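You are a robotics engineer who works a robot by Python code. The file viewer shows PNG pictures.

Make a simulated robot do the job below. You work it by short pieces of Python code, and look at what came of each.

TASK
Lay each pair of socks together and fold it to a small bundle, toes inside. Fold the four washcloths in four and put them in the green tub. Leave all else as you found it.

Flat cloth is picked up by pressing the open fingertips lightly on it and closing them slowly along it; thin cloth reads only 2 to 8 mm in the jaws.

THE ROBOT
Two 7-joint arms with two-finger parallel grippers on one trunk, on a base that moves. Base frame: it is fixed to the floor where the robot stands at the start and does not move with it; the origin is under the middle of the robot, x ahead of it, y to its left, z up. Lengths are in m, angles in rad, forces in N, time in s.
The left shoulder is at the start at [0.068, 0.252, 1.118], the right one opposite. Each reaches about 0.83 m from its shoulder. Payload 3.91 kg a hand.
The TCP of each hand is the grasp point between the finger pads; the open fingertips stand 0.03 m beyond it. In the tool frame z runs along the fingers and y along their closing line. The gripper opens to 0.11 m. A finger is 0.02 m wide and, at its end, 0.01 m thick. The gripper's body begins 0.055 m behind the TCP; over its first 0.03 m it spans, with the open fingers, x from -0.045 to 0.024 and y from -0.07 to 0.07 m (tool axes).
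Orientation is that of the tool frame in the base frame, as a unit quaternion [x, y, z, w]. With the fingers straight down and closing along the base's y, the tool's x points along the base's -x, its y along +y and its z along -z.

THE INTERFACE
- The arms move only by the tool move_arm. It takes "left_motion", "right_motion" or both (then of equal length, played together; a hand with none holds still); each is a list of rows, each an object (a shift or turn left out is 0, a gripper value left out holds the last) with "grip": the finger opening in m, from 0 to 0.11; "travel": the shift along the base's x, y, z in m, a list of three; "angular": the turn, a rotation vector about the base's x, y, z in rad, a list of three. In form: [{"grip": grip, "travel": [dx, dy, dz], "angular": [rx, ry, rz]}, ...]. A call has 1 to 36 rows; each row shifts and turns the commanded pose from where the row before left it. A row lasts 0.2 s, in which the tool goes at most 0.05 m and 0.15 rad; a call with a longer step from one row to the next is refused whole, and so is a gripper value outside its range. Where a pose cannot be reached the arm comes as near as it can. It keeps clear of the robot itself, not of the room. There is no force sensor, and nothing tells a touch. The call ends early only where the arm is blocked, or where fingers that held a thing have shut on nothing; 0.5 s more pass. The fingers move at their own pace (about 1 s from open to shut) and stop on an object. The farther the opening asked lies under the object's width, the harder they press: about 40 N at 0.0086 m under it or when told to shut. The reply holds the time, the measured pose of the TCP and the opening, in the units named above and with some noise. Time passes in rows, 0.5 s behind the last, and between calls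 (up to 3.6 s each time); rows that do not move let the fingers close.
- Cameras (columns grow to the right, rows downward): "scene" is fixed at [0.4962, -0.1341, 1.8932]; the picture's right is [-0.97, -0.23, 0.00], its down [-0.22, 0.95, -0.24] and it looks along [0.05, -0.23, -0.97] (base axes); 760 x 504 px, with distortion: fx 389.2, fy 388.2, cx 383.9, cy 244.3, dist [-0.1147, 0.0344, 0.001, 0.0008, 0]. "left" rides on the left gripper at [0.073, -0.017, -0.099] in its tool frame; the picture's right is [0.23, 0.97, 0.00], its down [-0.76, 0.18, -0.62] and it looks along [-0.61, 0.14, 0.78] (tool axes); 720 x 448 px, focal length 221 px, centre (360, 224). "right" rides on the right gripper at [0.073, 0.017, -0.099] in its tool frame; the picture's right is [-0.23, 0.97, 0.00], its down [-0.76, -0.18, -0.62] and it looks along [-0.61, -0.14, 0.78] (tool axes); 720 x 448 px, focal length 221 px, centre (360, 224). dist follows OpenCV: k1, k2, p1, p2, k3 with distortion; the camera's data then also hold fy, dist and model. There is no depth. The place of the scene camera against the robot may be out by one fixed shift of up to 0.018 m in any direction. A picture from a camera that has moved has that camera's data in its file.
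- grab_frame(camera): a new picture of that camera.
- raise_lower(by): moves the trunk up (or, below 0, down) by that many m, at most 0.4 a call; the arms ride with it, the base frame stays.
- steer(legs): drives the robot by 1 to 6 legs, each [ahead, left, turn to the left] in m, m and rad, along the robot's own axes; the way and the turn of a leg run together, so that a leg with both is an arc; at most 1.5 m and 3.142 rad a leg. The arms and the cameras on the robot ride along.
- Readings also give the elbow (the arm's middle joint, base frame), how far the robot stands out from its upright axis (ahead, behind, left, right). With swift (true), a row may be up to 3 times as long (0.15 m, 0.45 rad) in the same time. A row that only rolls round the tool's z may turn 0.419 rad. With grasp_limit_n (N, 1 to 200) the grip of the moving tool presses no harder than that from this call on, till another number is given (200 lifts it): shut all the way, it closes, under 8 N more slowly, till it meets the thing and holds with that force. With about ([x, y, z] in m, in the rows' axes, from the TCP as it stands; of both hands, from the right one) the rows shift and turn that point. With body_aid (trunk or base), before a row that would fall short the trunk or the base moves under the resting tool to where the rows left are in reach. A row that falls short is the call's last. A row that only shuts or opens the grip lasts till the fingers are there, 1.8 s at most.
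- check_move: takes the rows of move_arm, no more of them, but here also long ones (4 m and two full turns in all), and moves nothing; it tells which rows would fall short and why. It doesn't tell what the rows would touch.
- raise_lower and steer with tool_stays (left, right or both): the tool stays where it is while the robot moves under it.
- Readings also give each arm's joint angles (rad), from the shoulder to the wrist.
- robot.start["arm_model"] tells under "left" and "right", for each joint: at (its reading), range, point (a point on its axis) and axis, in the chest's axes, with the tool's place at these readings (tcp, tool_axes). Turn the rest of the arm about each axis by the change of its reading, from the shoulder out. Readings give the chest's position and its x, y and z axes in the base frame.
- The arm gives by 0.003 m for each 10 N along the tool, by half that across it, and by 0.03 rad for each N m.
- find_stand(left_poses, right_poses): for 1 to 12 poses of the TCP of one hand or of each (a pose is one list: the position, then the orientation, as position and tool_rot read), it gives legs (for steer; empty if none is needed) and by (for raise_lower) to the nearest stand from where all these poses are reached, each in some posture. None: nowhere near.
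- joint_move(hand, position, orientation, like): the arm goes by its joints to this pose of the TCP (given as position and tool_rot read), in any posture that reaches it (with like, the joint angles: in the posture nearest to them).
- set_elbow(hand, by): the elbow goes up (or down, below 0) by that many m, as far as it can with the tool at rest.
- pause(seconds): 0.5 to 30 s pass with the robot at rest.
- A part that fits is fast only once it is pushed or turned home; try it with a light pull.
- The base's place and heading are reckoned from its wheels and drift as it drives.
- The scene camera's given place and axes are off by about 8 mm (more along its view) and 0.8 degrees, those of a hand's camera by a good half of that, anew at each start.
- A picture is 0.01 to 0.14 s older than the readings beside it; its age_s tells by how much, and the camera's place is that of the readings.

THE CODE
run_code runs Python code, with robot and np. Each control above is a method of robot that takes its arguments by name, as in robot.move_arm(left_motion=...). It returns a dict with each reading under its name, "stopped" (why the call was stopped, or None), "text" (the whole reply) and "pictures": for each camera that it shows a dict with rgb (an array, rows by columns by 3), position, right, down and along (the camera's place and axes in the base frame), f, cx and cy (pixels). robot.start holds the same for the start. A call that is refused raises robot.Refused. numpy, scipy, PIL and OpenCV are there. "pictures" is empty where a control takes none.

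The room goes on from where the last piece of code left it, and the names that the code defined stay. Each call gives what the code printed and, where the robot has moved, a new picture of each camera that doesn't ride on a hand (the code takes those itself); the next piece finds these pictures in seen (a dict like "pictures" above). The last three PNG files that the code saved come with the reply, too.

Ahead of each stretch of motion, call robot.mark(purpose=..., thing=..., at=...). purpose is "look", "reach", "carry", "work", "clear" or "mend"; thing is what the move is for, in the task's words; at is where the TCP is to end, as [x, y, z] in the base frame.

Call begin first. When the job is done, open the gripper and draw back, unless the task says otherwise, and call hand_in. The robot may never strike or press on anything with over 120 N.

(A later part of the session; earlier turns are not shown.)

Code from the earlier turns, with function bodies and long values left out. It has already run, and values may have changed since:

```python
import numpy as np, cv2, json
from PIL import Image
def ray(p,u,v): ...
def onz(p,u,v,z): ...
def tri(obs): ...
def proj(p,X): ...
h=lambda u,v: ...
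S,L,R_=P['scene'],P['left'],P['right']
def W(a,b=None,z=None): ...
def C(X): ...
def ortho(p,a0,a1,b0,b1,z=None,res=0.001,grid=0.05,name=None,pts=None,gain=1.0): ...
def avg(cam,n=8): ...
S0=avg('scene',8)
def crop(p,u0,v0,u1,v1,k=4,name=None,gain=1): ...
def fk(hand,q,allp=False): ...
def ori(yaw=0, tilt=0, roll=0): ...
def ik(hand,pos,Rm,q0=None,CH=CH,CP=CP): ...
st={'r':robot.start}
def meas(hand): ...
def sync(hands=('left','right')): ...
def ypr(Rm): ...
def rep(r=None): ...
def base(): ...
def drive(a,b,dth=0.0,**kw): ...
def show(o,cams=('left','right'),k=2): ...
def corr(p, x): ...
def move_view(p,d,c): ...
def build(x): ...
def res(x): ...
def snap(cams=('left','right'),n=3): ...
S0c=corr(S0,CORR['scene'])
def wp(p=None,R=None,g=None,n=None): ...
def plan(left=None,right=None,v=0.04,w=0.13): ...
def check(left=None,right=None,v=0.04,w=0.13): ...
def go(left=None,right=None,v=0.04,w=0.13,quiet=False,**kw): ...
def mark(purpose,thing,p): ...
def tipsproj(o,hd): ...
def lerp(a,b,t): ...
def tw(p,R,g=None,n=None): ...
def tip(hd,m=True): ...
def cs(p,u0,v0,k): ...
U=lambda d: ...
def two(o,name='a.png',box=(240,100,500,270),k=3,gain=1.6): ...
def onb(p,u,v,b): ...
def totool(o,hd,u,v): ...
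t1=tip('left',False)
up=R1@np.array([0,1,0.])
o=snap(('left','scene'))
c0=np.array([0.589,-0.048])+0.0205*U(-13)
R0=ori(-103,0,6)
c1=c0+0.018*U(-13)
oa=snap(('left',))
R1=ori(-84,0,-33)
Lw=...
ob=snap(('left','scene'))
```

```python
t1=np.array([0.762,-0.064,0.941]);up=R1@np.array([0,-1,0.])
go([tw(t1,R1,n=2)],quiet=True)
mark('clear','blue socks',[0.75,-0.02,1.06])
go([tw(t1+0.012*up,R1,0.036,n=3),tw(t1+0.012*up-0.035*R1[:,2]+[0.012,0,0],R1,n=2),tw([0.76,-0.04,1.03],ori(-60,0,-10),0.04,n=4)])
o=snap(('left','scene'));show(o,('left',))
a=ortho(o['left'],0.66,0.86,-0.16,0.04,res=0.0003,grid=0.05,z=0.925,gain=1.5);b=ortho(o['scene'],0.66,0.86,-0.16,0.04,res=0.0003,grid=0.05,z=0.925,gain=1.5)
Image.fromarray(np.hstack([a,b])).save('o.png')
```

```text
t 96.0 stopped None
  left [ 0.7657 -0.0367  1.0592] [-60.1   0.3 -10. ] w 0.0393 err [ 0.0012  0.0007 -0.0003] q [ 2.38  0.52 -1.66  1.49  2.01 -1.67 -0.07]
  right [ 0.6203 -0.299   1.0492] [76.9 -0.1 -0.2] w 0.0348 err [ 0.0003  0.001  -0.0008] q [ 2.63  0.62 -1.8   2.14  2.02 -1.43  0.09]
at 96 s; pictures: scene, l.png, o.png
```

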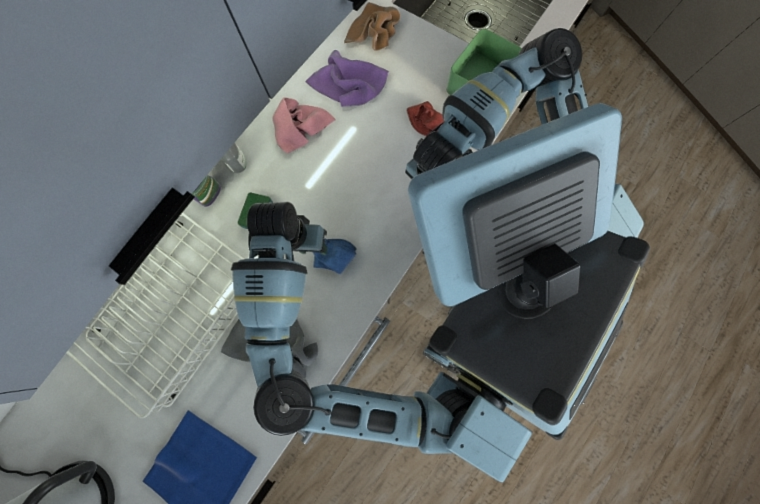

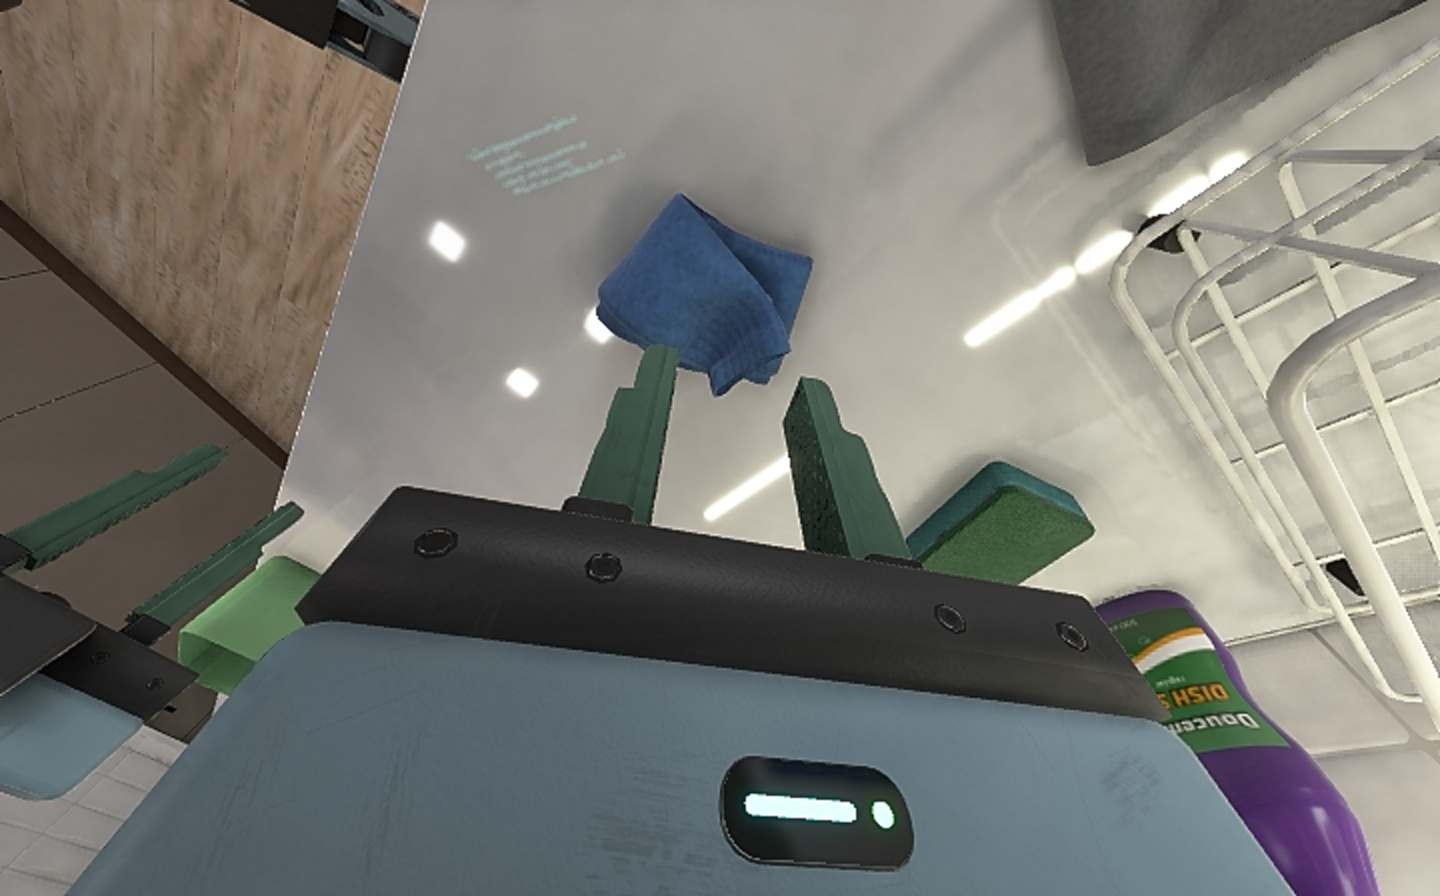

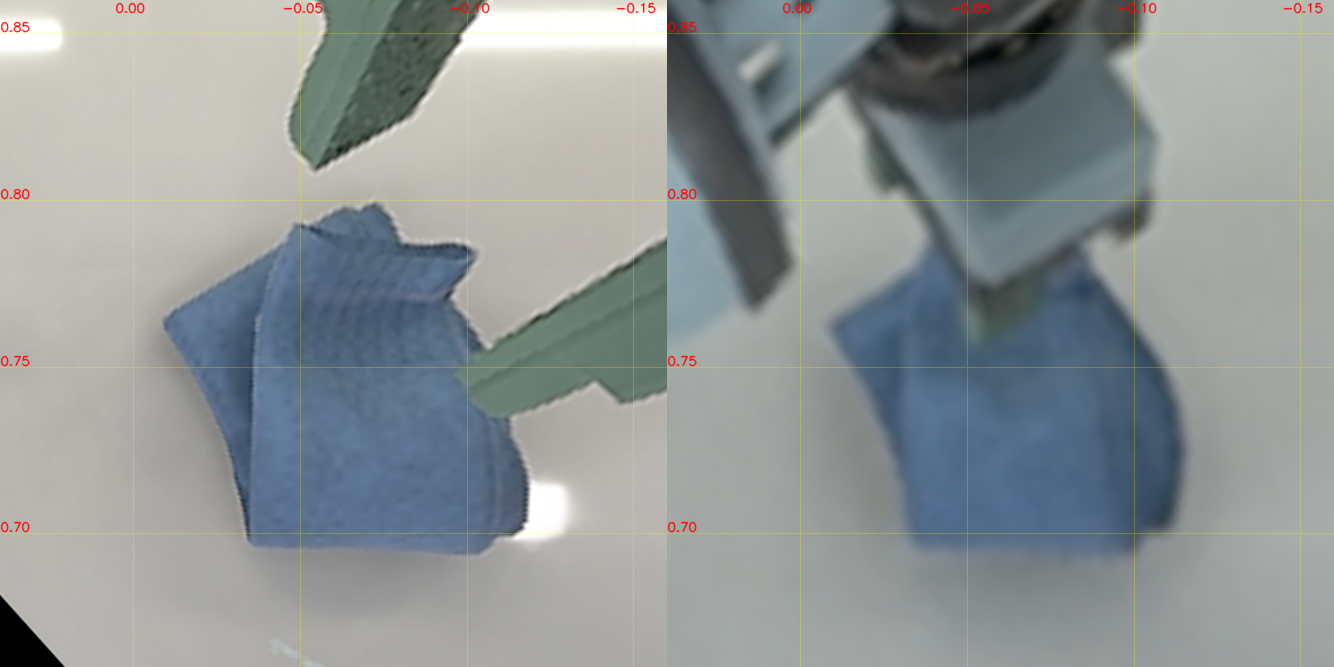

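```python
mark('reach','grey washcloth',[0.766,0.34,1.06])
drive(0.235,0.20)
o=snap(('left','right'));show(o)
a=ortho(o['left'],0.56,0.88,0.06,0.36,res=0.0006,grid=0.05,z=0.915,gain=1.6);b=ortho(o['right'],0.56,0.88,0.06,0.36,res=0.0006,grid=0.05,z=0.915,gain=1.6);c=ortho(S0c,0.56,0.88,0.06,0.36,res=0.0006,grid=0.05,z=0.915,gain=1.6)
Image.fromarray(np.hstack([a,b,c])).save('o.png')
```

```text
t 100.0 stopped None
  left [0.7581 0.3318 1.0592] [-59.6   0.3 -10. ] w 0.0393 err [0. 0. 0.] q [ 2.38  0.52 -1.66  1.49  2.01 -1.67 -0.07]
  right [0.6152 0.0681 1.0495] [77.5 -0.2 -0.3] w 0.0348 err [0. 0. 0.] q [ 2.63  0.62 -1.8   2.14  2.02 -1.43  0.09]
base (array([0.2359, 0.1848]), np.float64(0.0050284844148205665)) [0.61, 0.3, 0.46, 0.49]
at 100 s; pictures: scene, l.png, r.png, o.png
```

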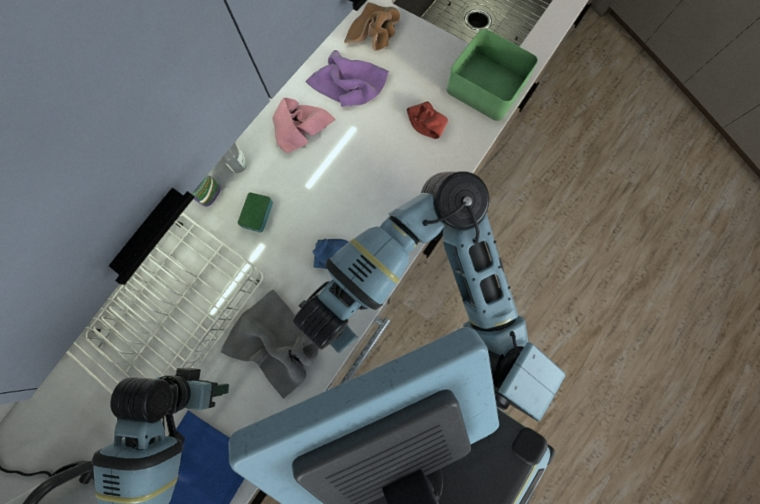

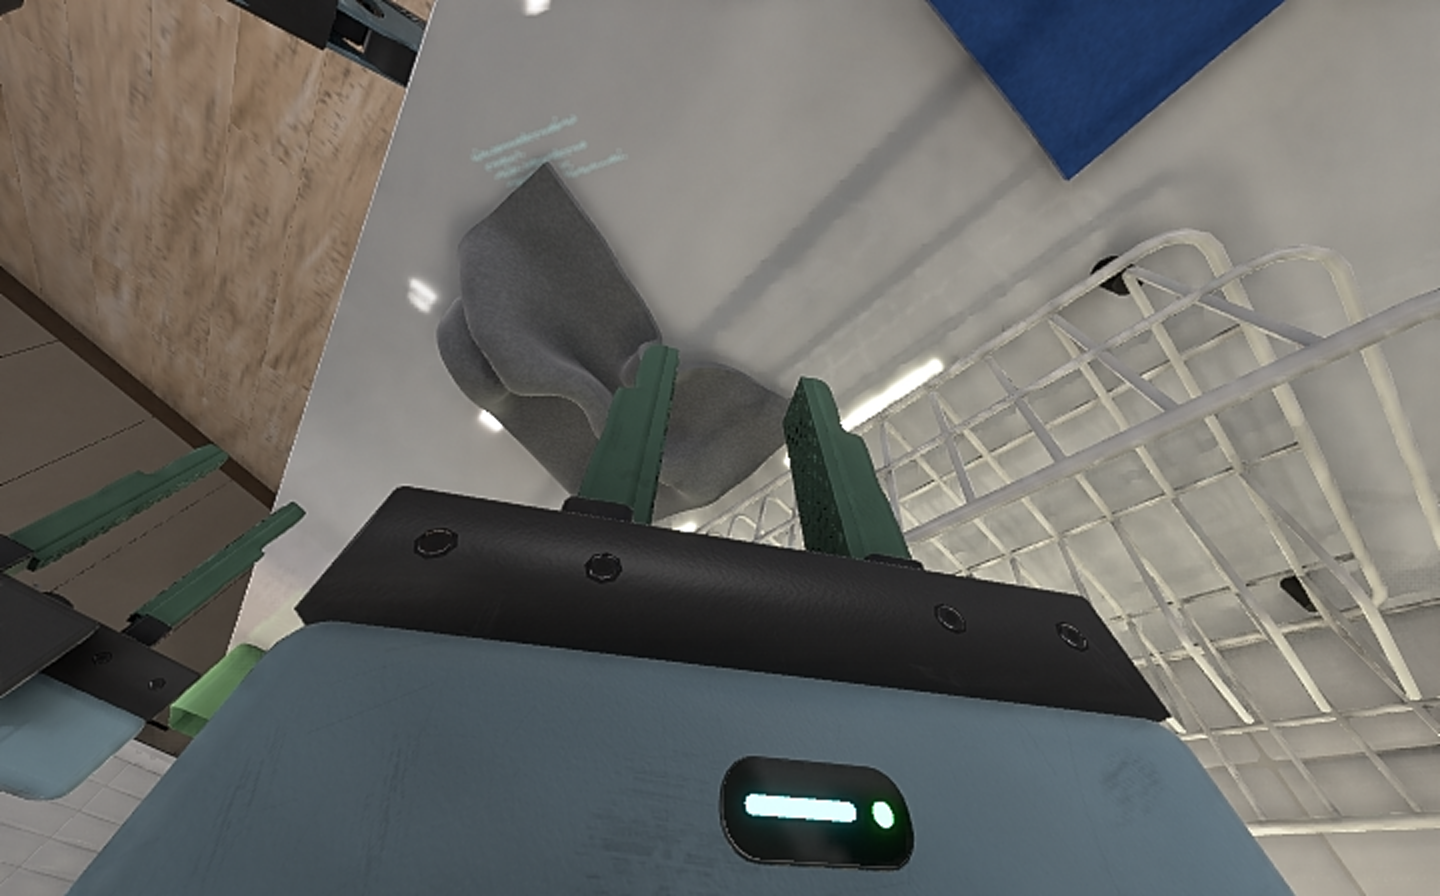

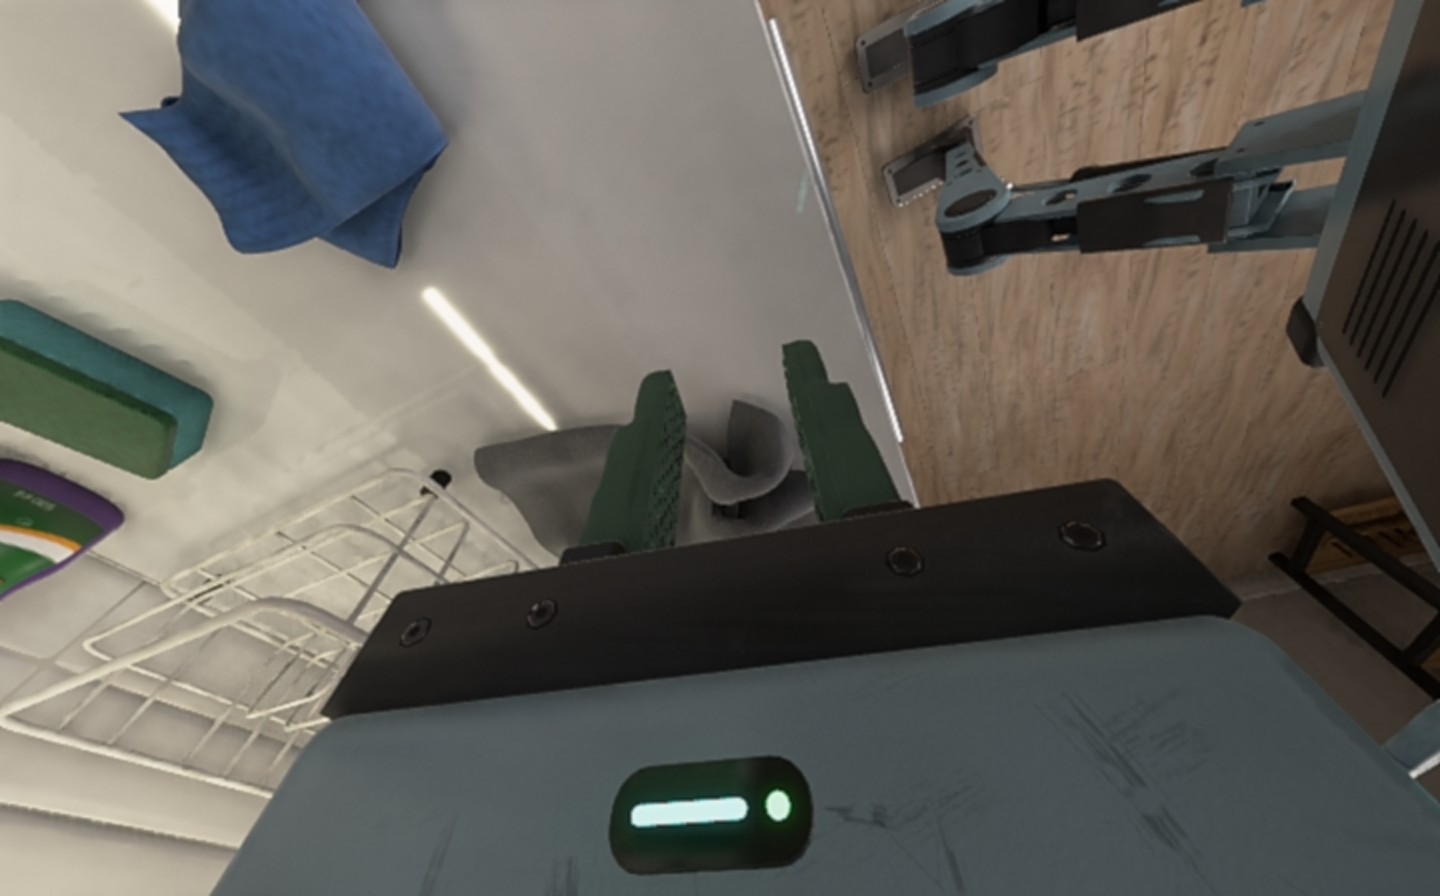

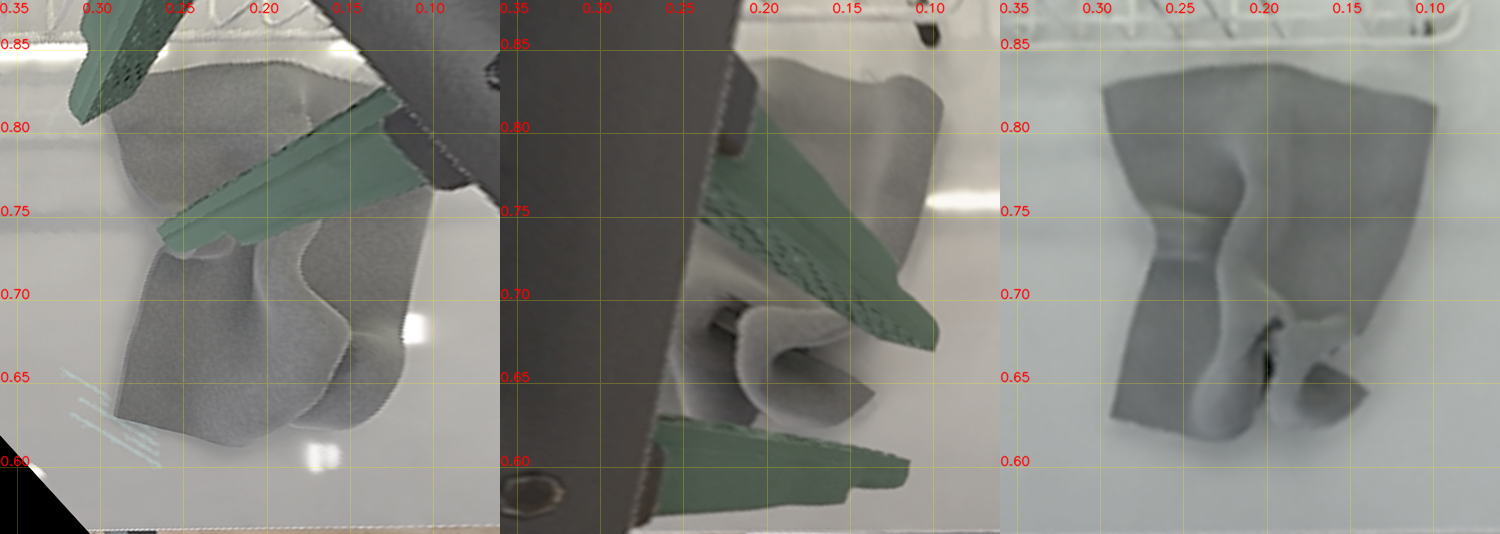

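```python
o=snap(('left','right','scene'),8)
a=crop(o['right'],310,180,420,280,8,gain=1.9);b=crop(S0,250,320,330,405,9.41,gain=1.8)
Image.fromarray(np.hstack([a,b[:800]])).save('a.png')
crop(o['left'],200,70,420,270,6,'b.png',1.8);
crop(L,250,215,380,275,11,'c.png',1.6);
```

```text
at 100 s; pictures: a.png, b.png, c.png
```

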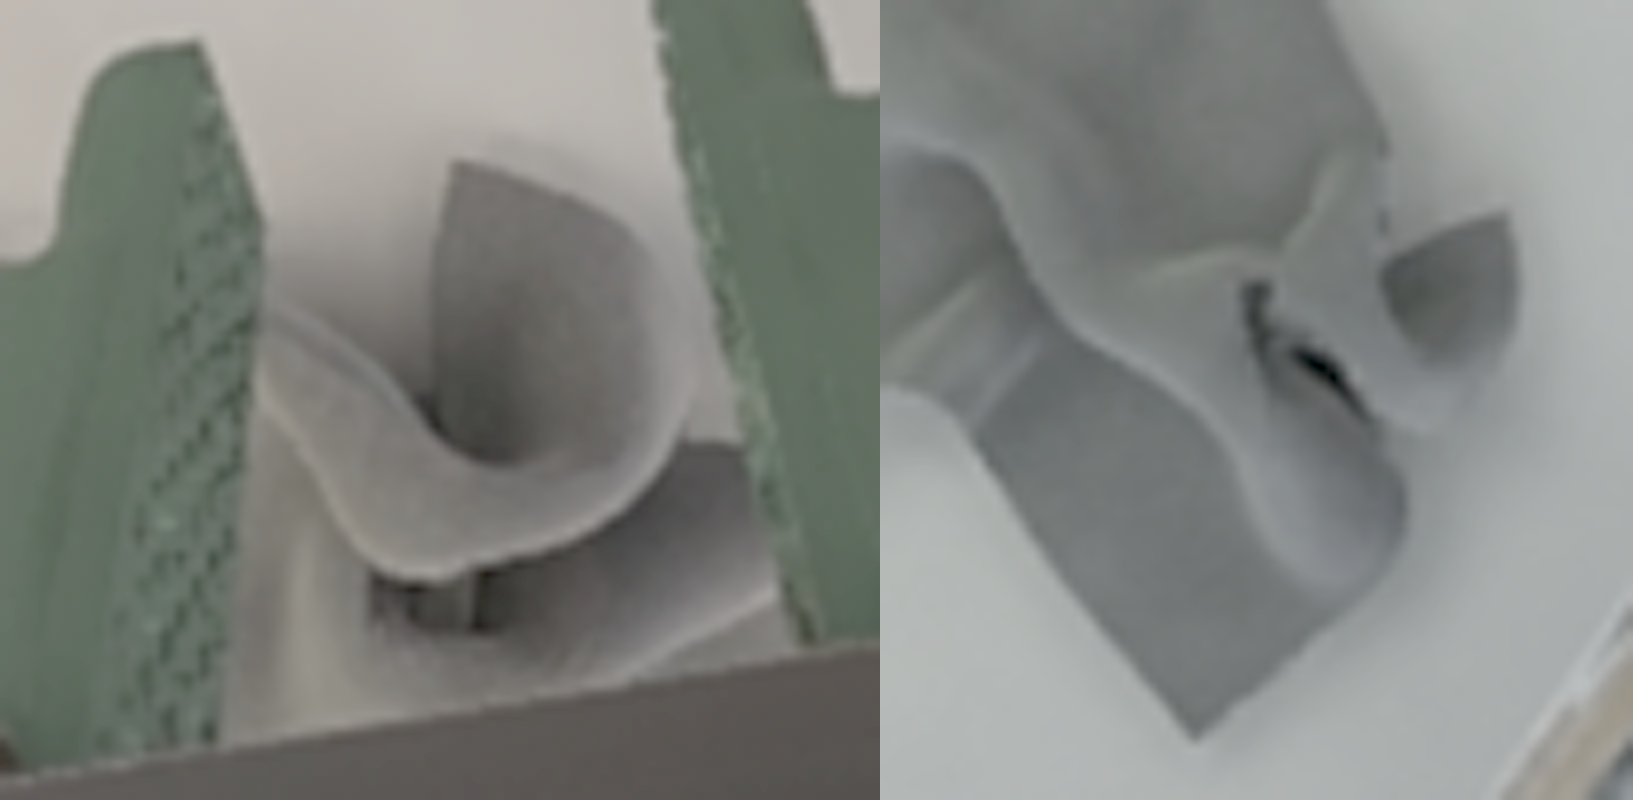

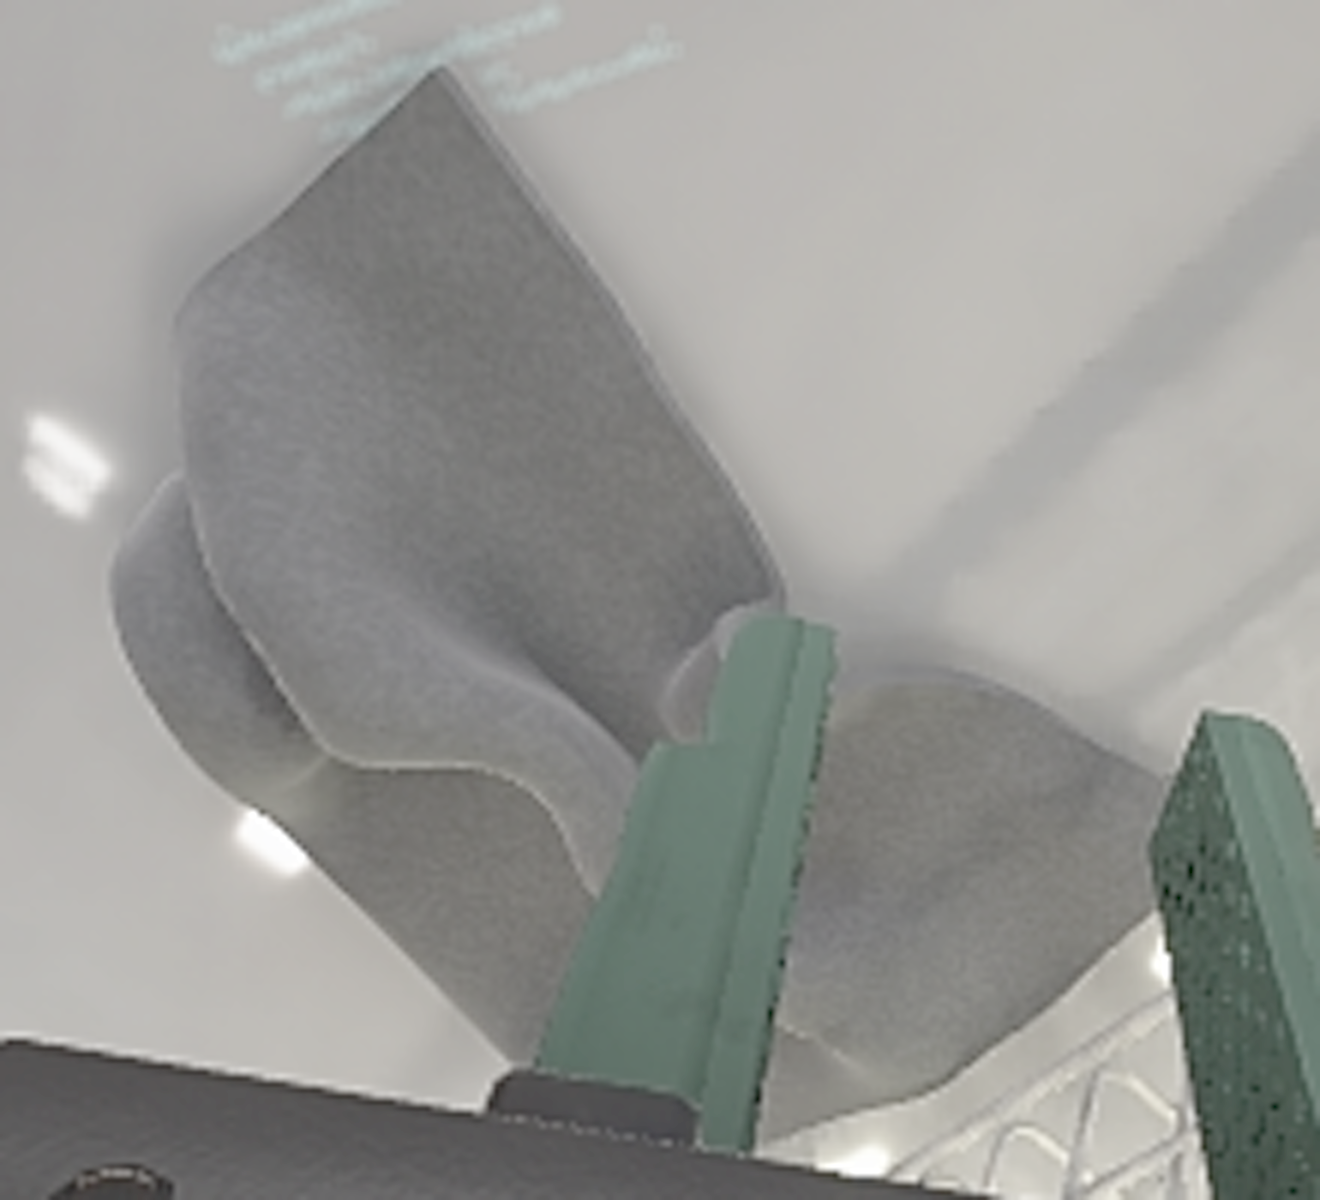

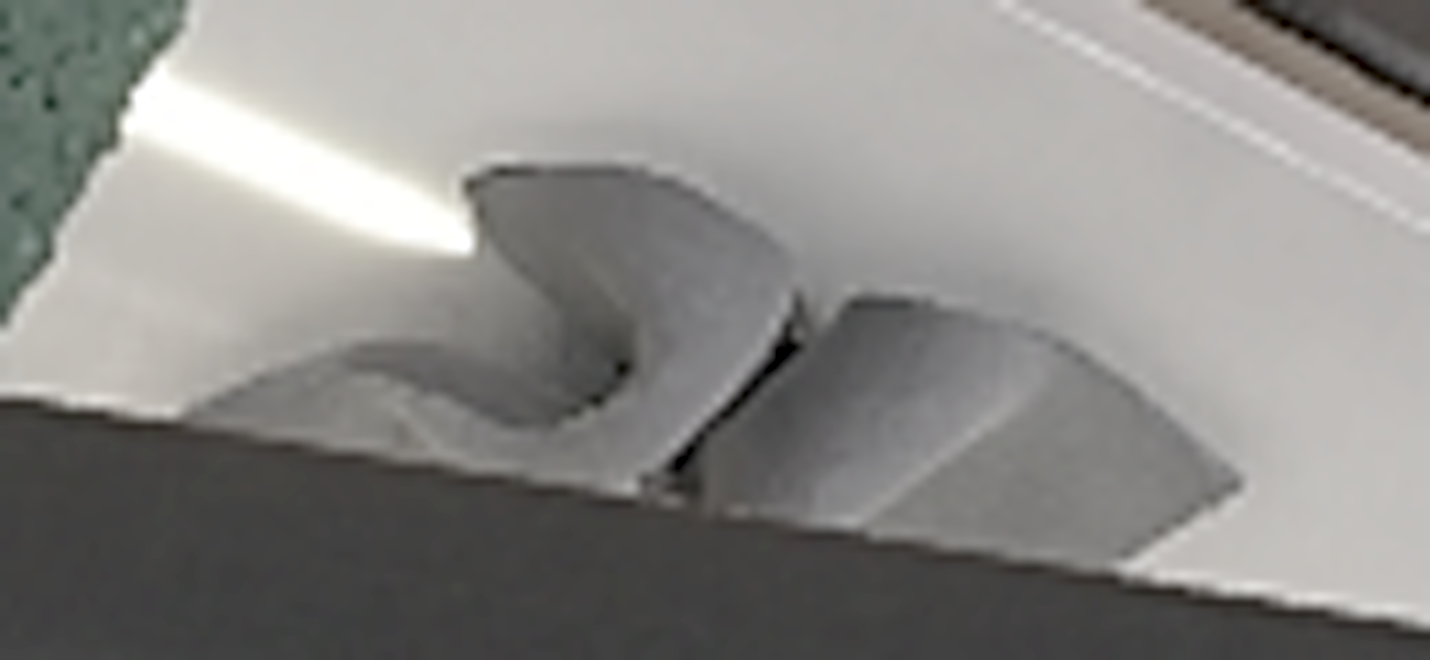

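```python
def edge_pose(hd,corner,inw,along,depth=0.026,gap=0.004,off=0.013,roll=5,flip=False):
    # inw: heading from the edge into the cloth; along: heading along the edge from the corner
    c=np.array(corner)+U(inw)*(depth-gap)/2+U(along)*off
    left_is_inner=(hd=='left')!=flip
    yaw=inw-90 if left_is_inner else inw+90
    return c,yaw,(roll if left_is_inner else -roll),depth+gap
cl,yl,rl,wl=edge_pose('left',(0.630,0.291),-12,-103)
cr,yr,rr,wr=edge_pose('right',(0.645,0.136),55,135,depth=0.024,roll=6)
print(cl,yl,rl,cr,yr,rr)
mark('reach','grey washcloth',[*cl,0.943])
Lw=[tw([*(cl+[0,0.008]),0.975],ori(yl,0,rl),wl)];Rw=[tw([*(cr+[-0.004,-0.008]),0.975],ori(yr,0,rr),wr)]
check(Lw+[tw([*cl,0.9125],ori(yl,0,rl))],Rw+[tw([*cr,0.9125],ori(yr,0,rr))])
go(Lw,Rw)
o=snap()
def fingers(hd,c,yaw,w):
    pts=[]
    for s in(-1,1):
        pts.append([np.array(c)+U(yaw+90)*s*y+U(yaw)*x for x,y in[(-.01,w/2),(.01,w/2),(.01,w/2+.01),(-.01,w/2+.01)]])
    return pts
def orthof(p,ca,cb,r,z,polys=(),res=0.0002,gain=1.7,grid=0.02):
    im=ortho(p,ca-r,ca+r,cb-r,cb+r,z=z,res=res,grid=grid,gain=gain)
    for P_ in polys: cv2.polylines(im,[np.array([[(cb+r-q[1])/res,(ca+r-q[0])/res] for q in P_]).round().astype(np.int32)],True,(0,255,255),1,cv2.LINE_AA)
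    return im
Image.fromarray(np.hstack([orthof(o['left'],*cl,0.07,0.915,fingers('left',cl,yl,wl)),orthof(o['right'],*cr,0.07,0.915,fingers('right',cr,yr,wr))])).save('o.png')
two(o,box=(220,60,500,270))
```

```text
[0.6378 0.276 ] -102 5 [0.6415 0.1534] 145 -6
12 rows: every row is in reach
t 102.5 stopped None
  left [0.6348 0.284  1.0048] [-101.8    0.1    5.3] w 0.0302 err [-0.0005 -0.0006 -0.0001] q [ 2.36  0.57 -1.64  2.14  1.74 -1.49 -0.22]
  right [0.6363 0.1427 1.0042] [145.2   0.1  -6.1] w 0.0289 err [ 0.0006 -0.0002 -0.0006] q [ 2.42  0.44 -1.71  2.06  1.8  -1.35 -0.95]
Traceback (most recent call last):
  File "code49", line 25, in <module>
    Image.fromarray(np.hstack([orthof(o['left'],*cl,0.07,0.915,fingers('left',cl,yl,wl)),orthof(o['right'],*cr,0.07,0.915,fingers('right',cr,yr,wr))])).save('o.png')
                    ~~~~~~~~~^^^^^^^^^^^^^^^^^^^^^^^^^^^^^^^^^^^^^^^^^^^^^^^^^^^^^^^^^^^^^^^^^^^^^^^^^^^^^^^^^^^^^^^^^^^^^^^^^^^^^^^^^^^^^^^^^^^^^^^^^
ValueError: all the input array dimensions except for the concatenation axis must match exactly, but along dimension 0, the array at index 0 has size 700 and the array at index 1 has size 701
at 102 s; pictures: scene
```

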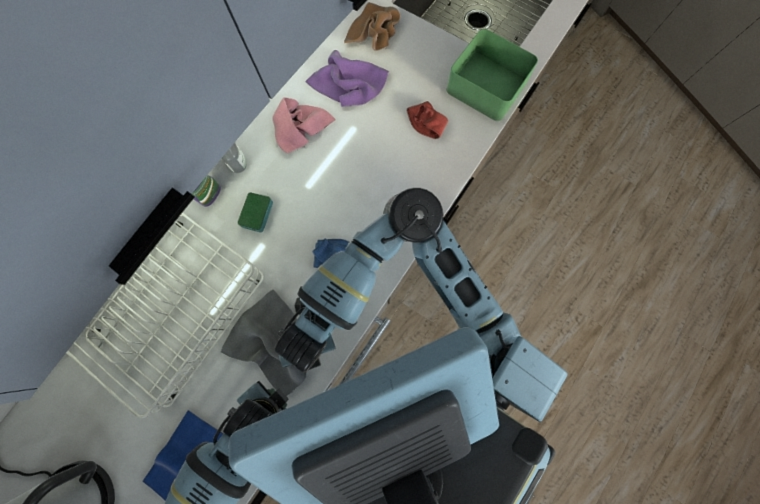

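```python
def hs(ims,name):
    H=max(i.shape[0] for i in ims);Image.fromarray(np.hstack([np.pad(i,((0,H-i.shape[0]),(0,4),(0,0))) for i in ims])).save(name)
hs([orthof(o['left'],*cl,0.07,0.915,fingers('left',cl,yl,wl)),orthof(o['right'],*cr,0.07,0.915,fingers('right',cr,yr,wr))],'o.png')
two(o,box=(220,60,500,270))
```

```text
at 102 s; pictures: o.png, a.png
```

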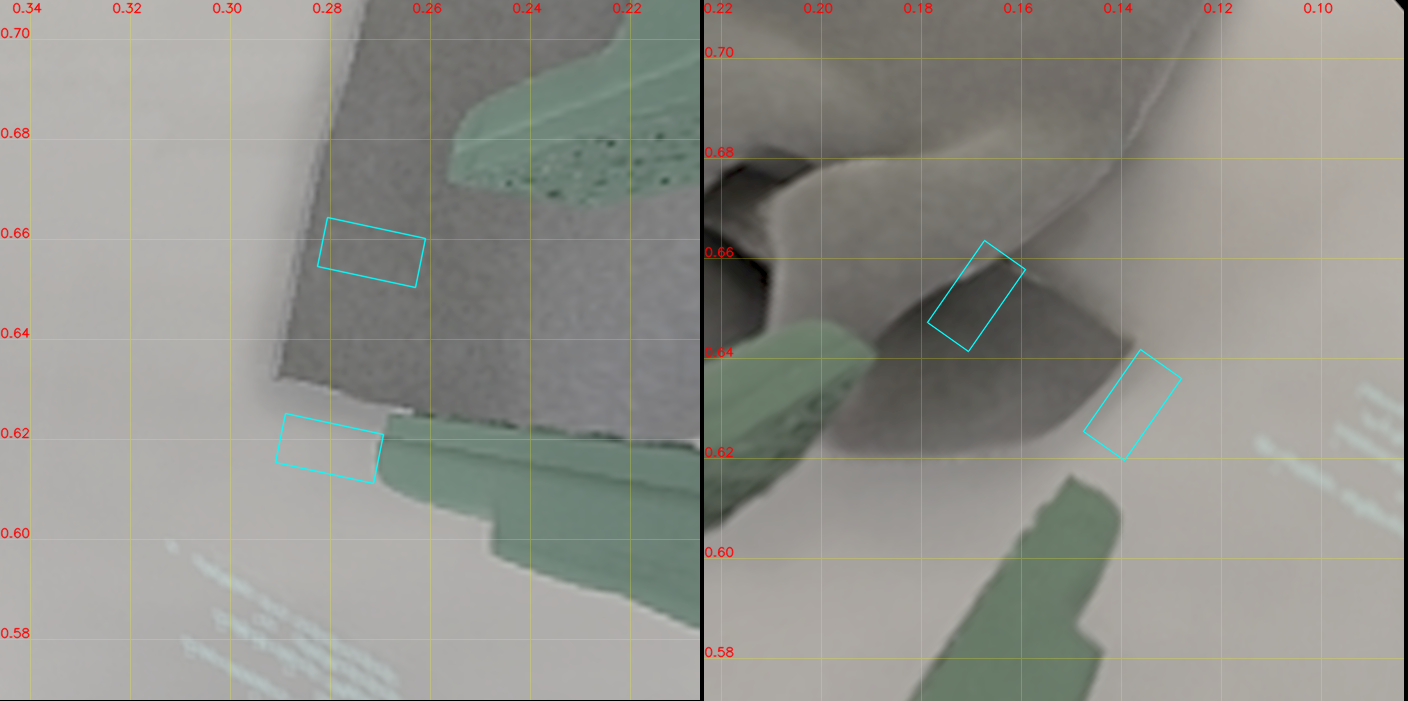

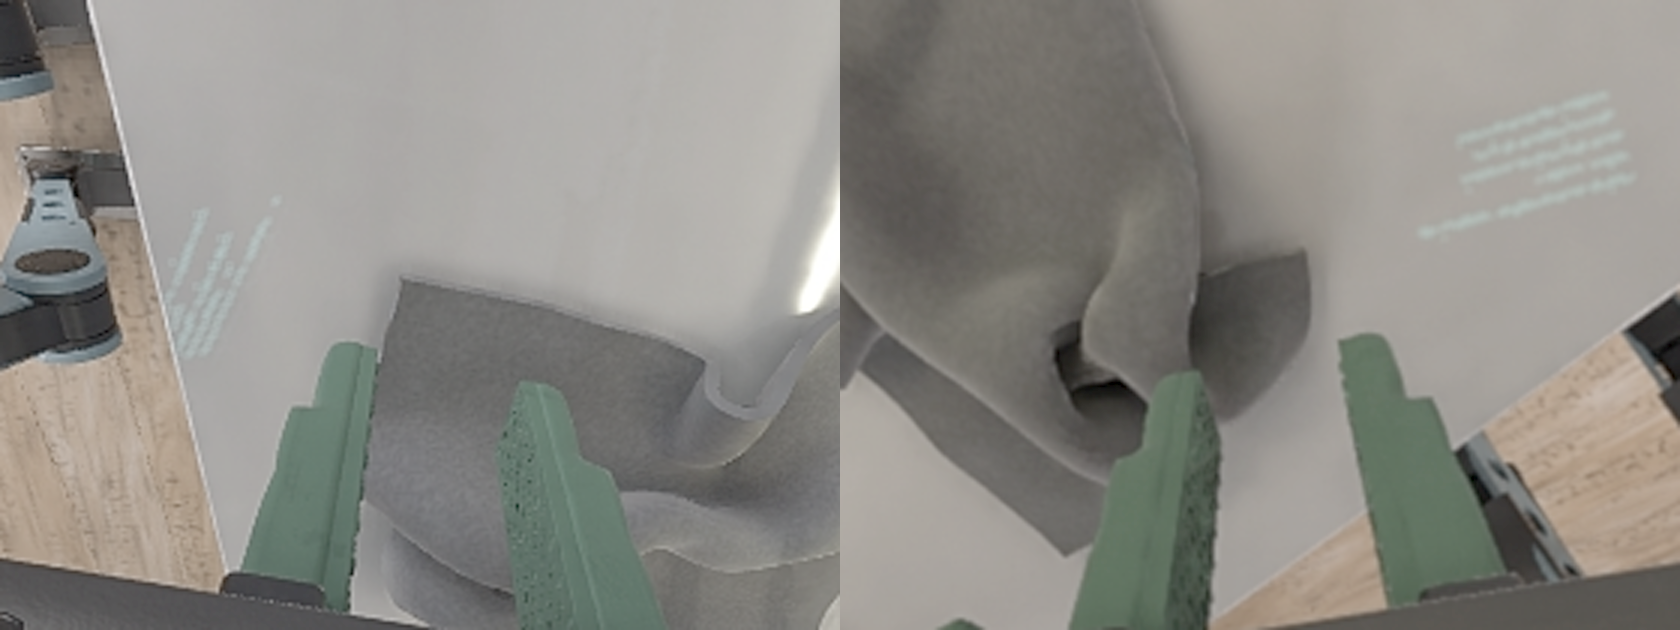

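```python
cl=cl+[0.0015,0];cr=cr-0.001*U(55)
RL=ori(yl,0,rl);RR=ori(yr,0,rr)
go([tw([*cl,0.94],RL,n=2),tw([*cl,0.925],RL,n=1),tw([*cl,0.92],RL,n=1),tw([*cl,0.9125],RL,n=2)],
   [tw([*(cr-0.011*U(55)),0.94],RR,n=2),tw([*(cr-0.010*U(55)),0.925],RR,n=1),tw([*cr,0.922],RR,n=1),tw([*cr,0.9125],RR,n=2)]);print(tip('left'),tip('right'))
oa=snap()
cl1=cl+0.008*U(-12);cr1=cr+0.004*U(55)
go([tw([*cl1,0.9125],RL,0.0,n=7),wp(n=2)],[tw([*cr1,0.9125],RR,0.0,n=7),wp(n=2)]);print(tip('left'),tip('right'))
ob=snap()
two(oa,'a.png',box=(270,110,470,260),k=4);two(ob,'b.png',box=(270,110,470,260),k=4)
```

```text
t 104.0 stopped None
  left [0.636  0.2755 0.9448] [-102.2    0.1    5.3] w 0.0302 err [-0.0008 -0.0011  0.0024] q [ 2.25  0.53 -1.74  2.14  1.59 -1.4  -0.18]
  right [0.639  0.1505 0.9464] [145.    0.3  -6.4] w 0.0287 err [-0.0002  0.0005  0.0041] q [ 2.31  0.41 -1.78  2.06  1.65 -1.28 -0.9 ]
[0.6387 0.2749 0.9149] [0.6408 0.1533 0.9166]
t 105.9 stopped None
  left [0.6428 0.2741 0.9453] [-102.1    0.1    5.3] w 0.0034 err [-0.0018 -0.0008  0.0029] q [ 2.25  0.53 -1.73  2.12  1.59 -1.41 -0.2 ]
  right [0.6413 0.1537 0.9465] [145.    0.2  -6.1] w 0.003 err [-0.0001  0.0004  0.0042] q [ 2.3   0.4  -1.78  2.04  1.66 -1.28 -0.91]
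[0.6455 0.2735 0.9154] [0.6431 0.1563 0.9167]
at 106 s; pictures: scene, a.png, b.png
```

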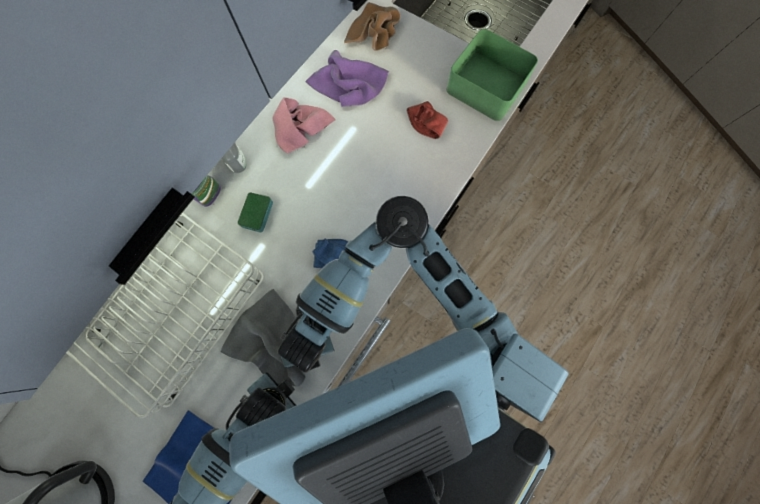

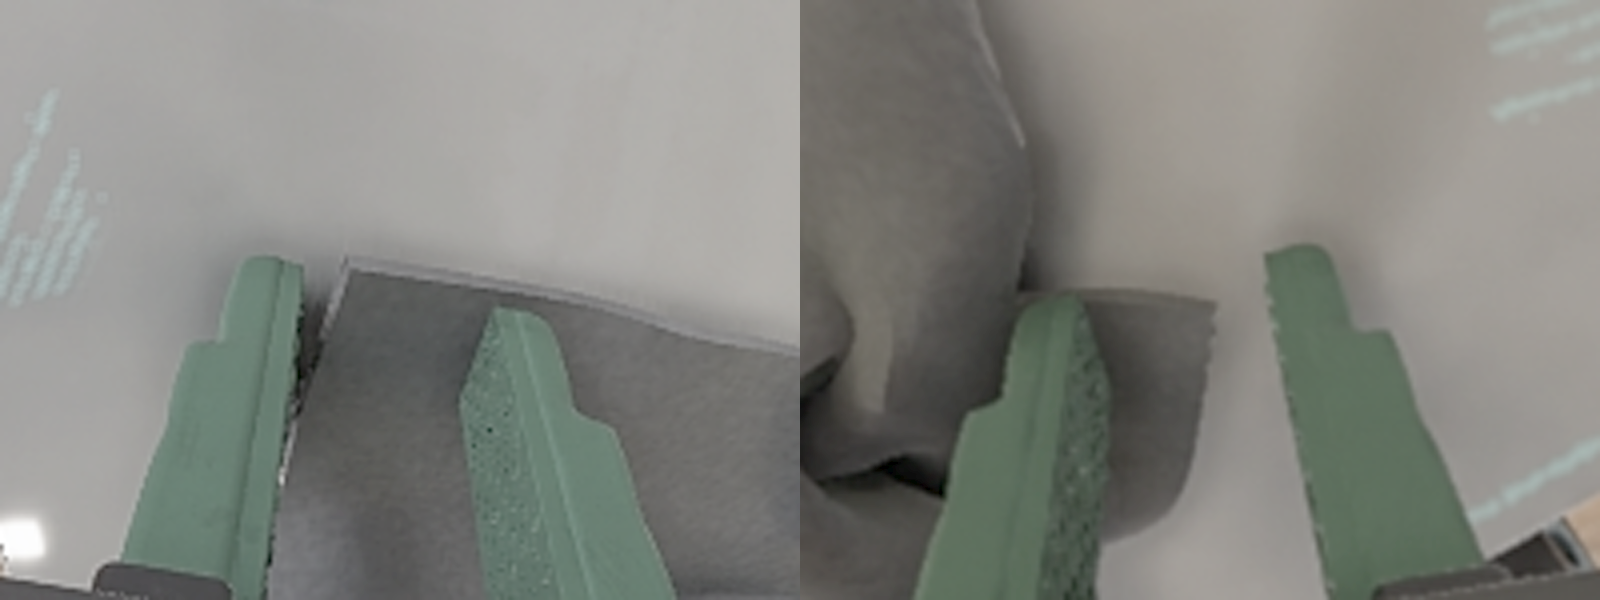

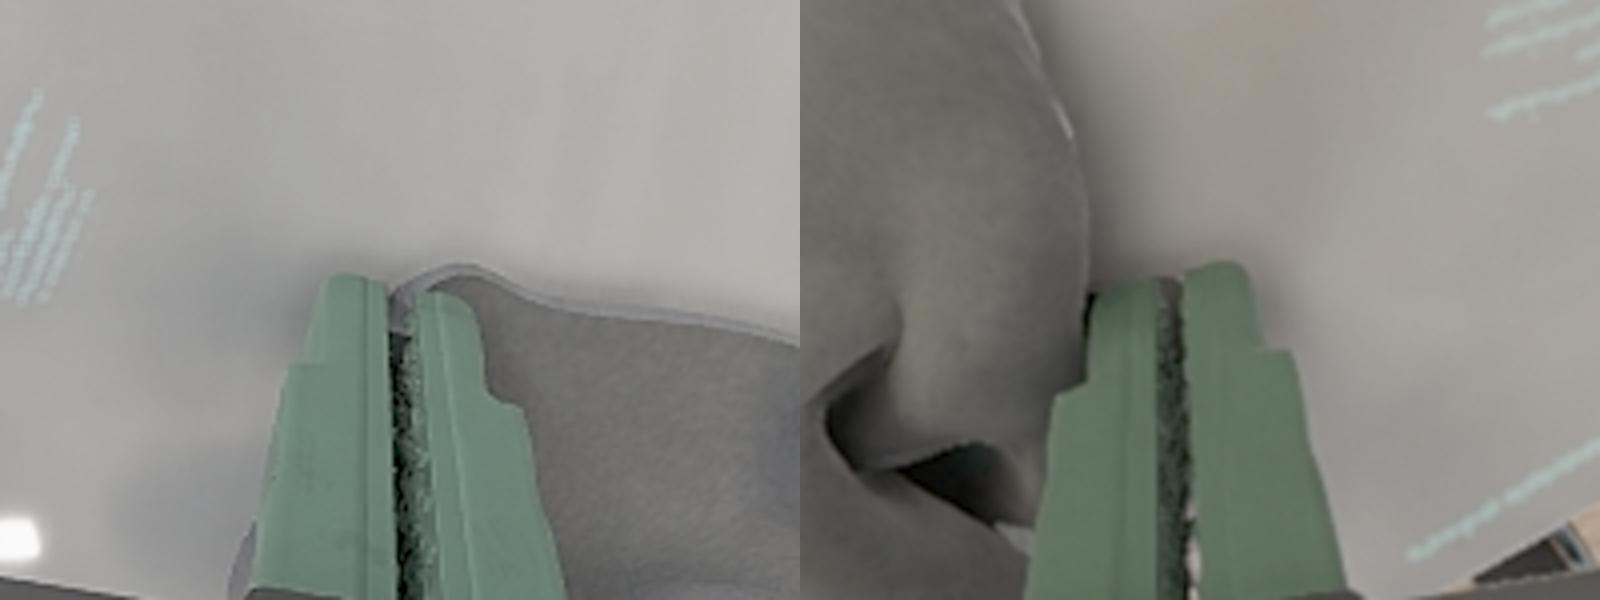

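```python
mark('work','grey washcloth',[0.67,0.29,1.21])
Lw=[tw([0.65,0.278,0.95],ori(-100,0,3),n=2),tw([0.665,0.287,1.05],ori(-95,3,0)),tw([0.67,0.292,1.18],ori(-90,8,0))]
Rw=[tw([0.648,0.148,0.95],ori(135,0,-3),n=2),tw([0.665,0.125,1.05],ori(110,3,0)),tw([0.67,0.112,1.18],ori(90,8,0))]
check(Lw,Rw)
go(Lw,Rw)
o=snap(('left','right','scene'));show(o)
```

```text
10 rows: every row is in reach
t 108.5 stopped None
  left [0.6702 0.2949 1.2099] [-89.9   7.8   0. ] w 0.003 err [ 0.0002 -0.0013  0.0002] q [ 2.61  0.53 -1.44  1.65  2.15 -1.78 -0.31]
  right [0.6706 0.1083 1.2091] [89.8  8.   0.1] w 0.0029 err [ 0.0006  0.0005 -0.0006] q [ 2.72  0.47 -1.59  1.63  2.23 -1.67 -0.33]
at 113 s; pictures: scene, l.png, r.png
```

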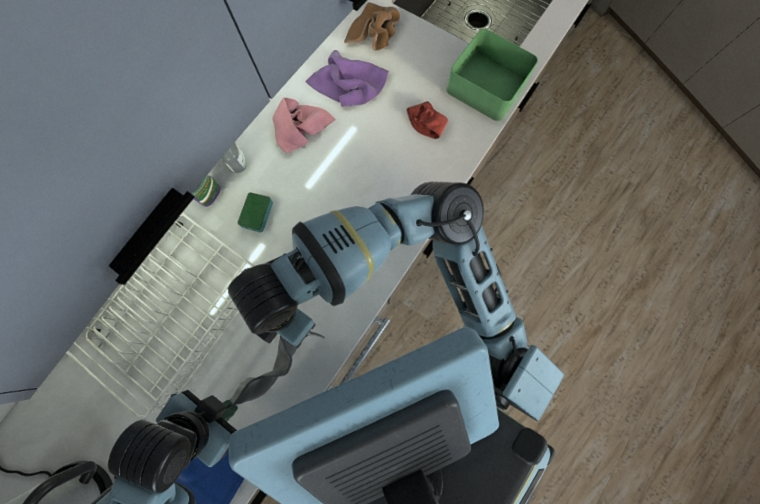

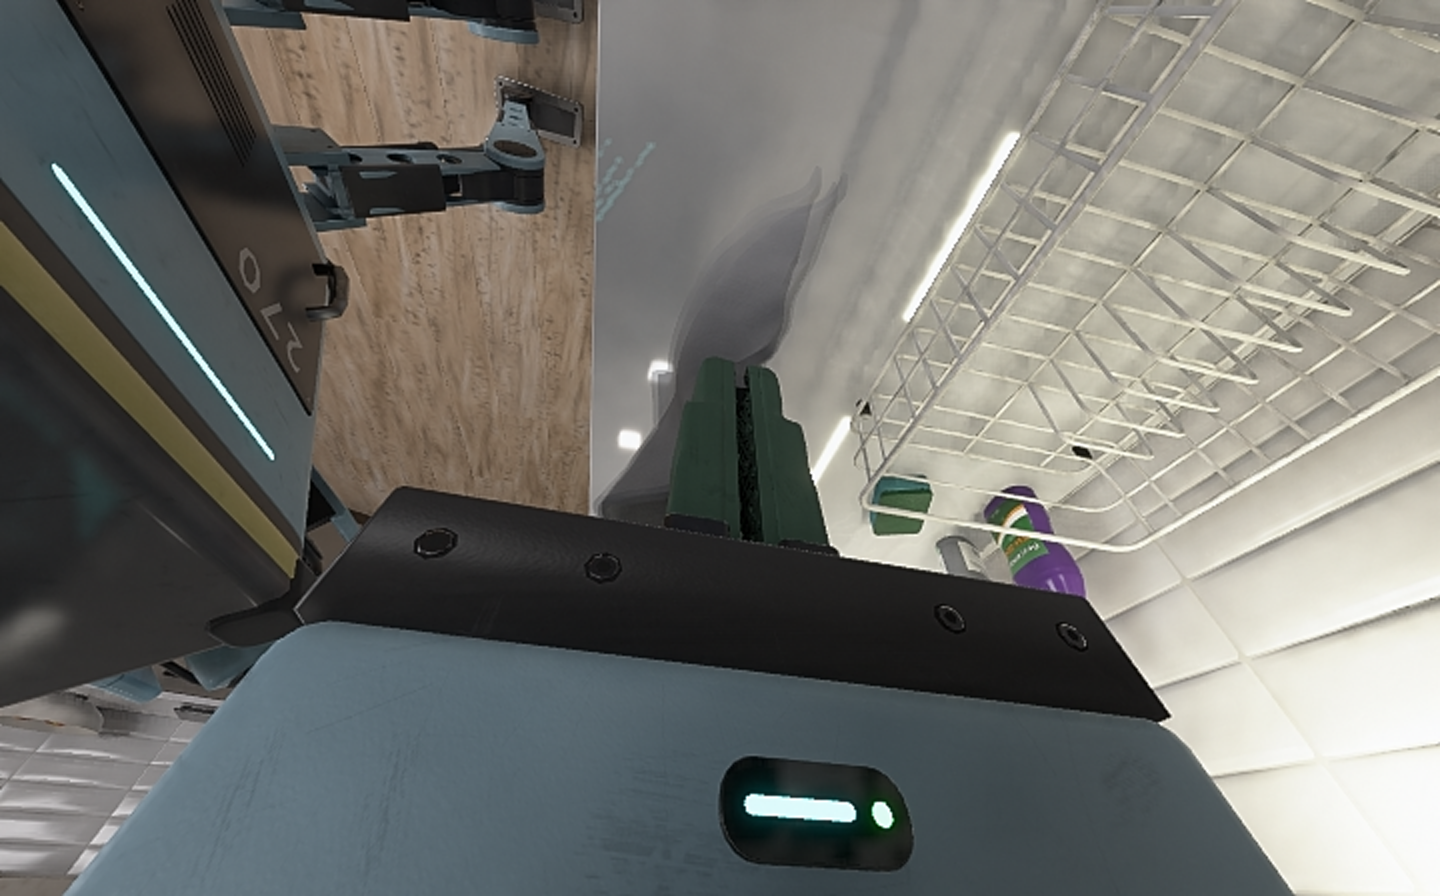

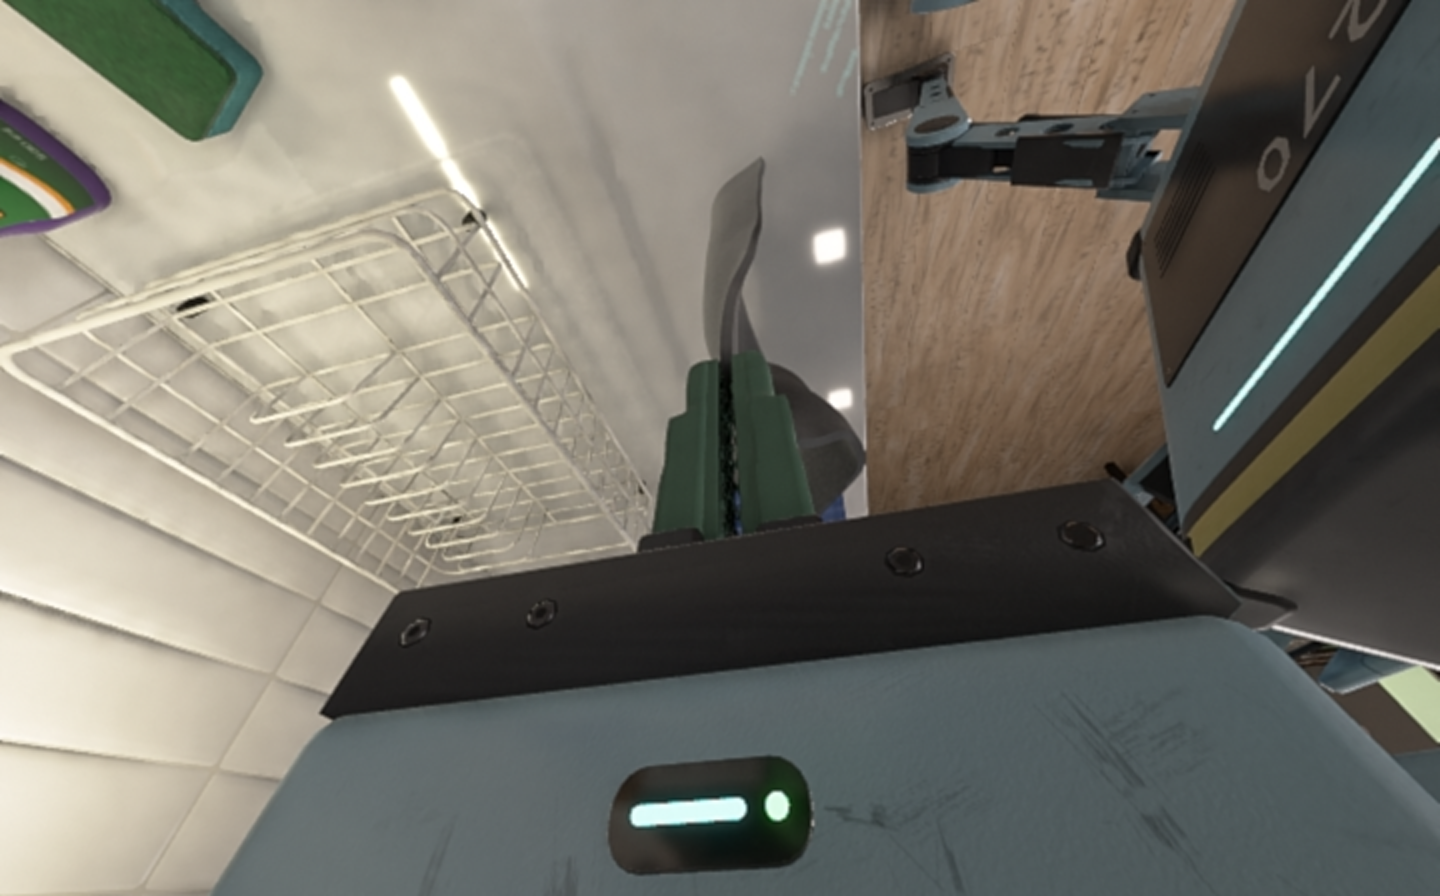

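```python
o=snap(('left','right','scene'),3)
a=crop(o['scene'],200,310,320,430,7,gain=1.6);b=crop(o['left'],290,70,440,270,4.2,gain=1.6);c=crop(o['right'],320,60,450,270,4,gain=1.6)
hs([a,b,c],'a.png')
```

```text
at 114 s; pictures: none, as the robot has not moved
```

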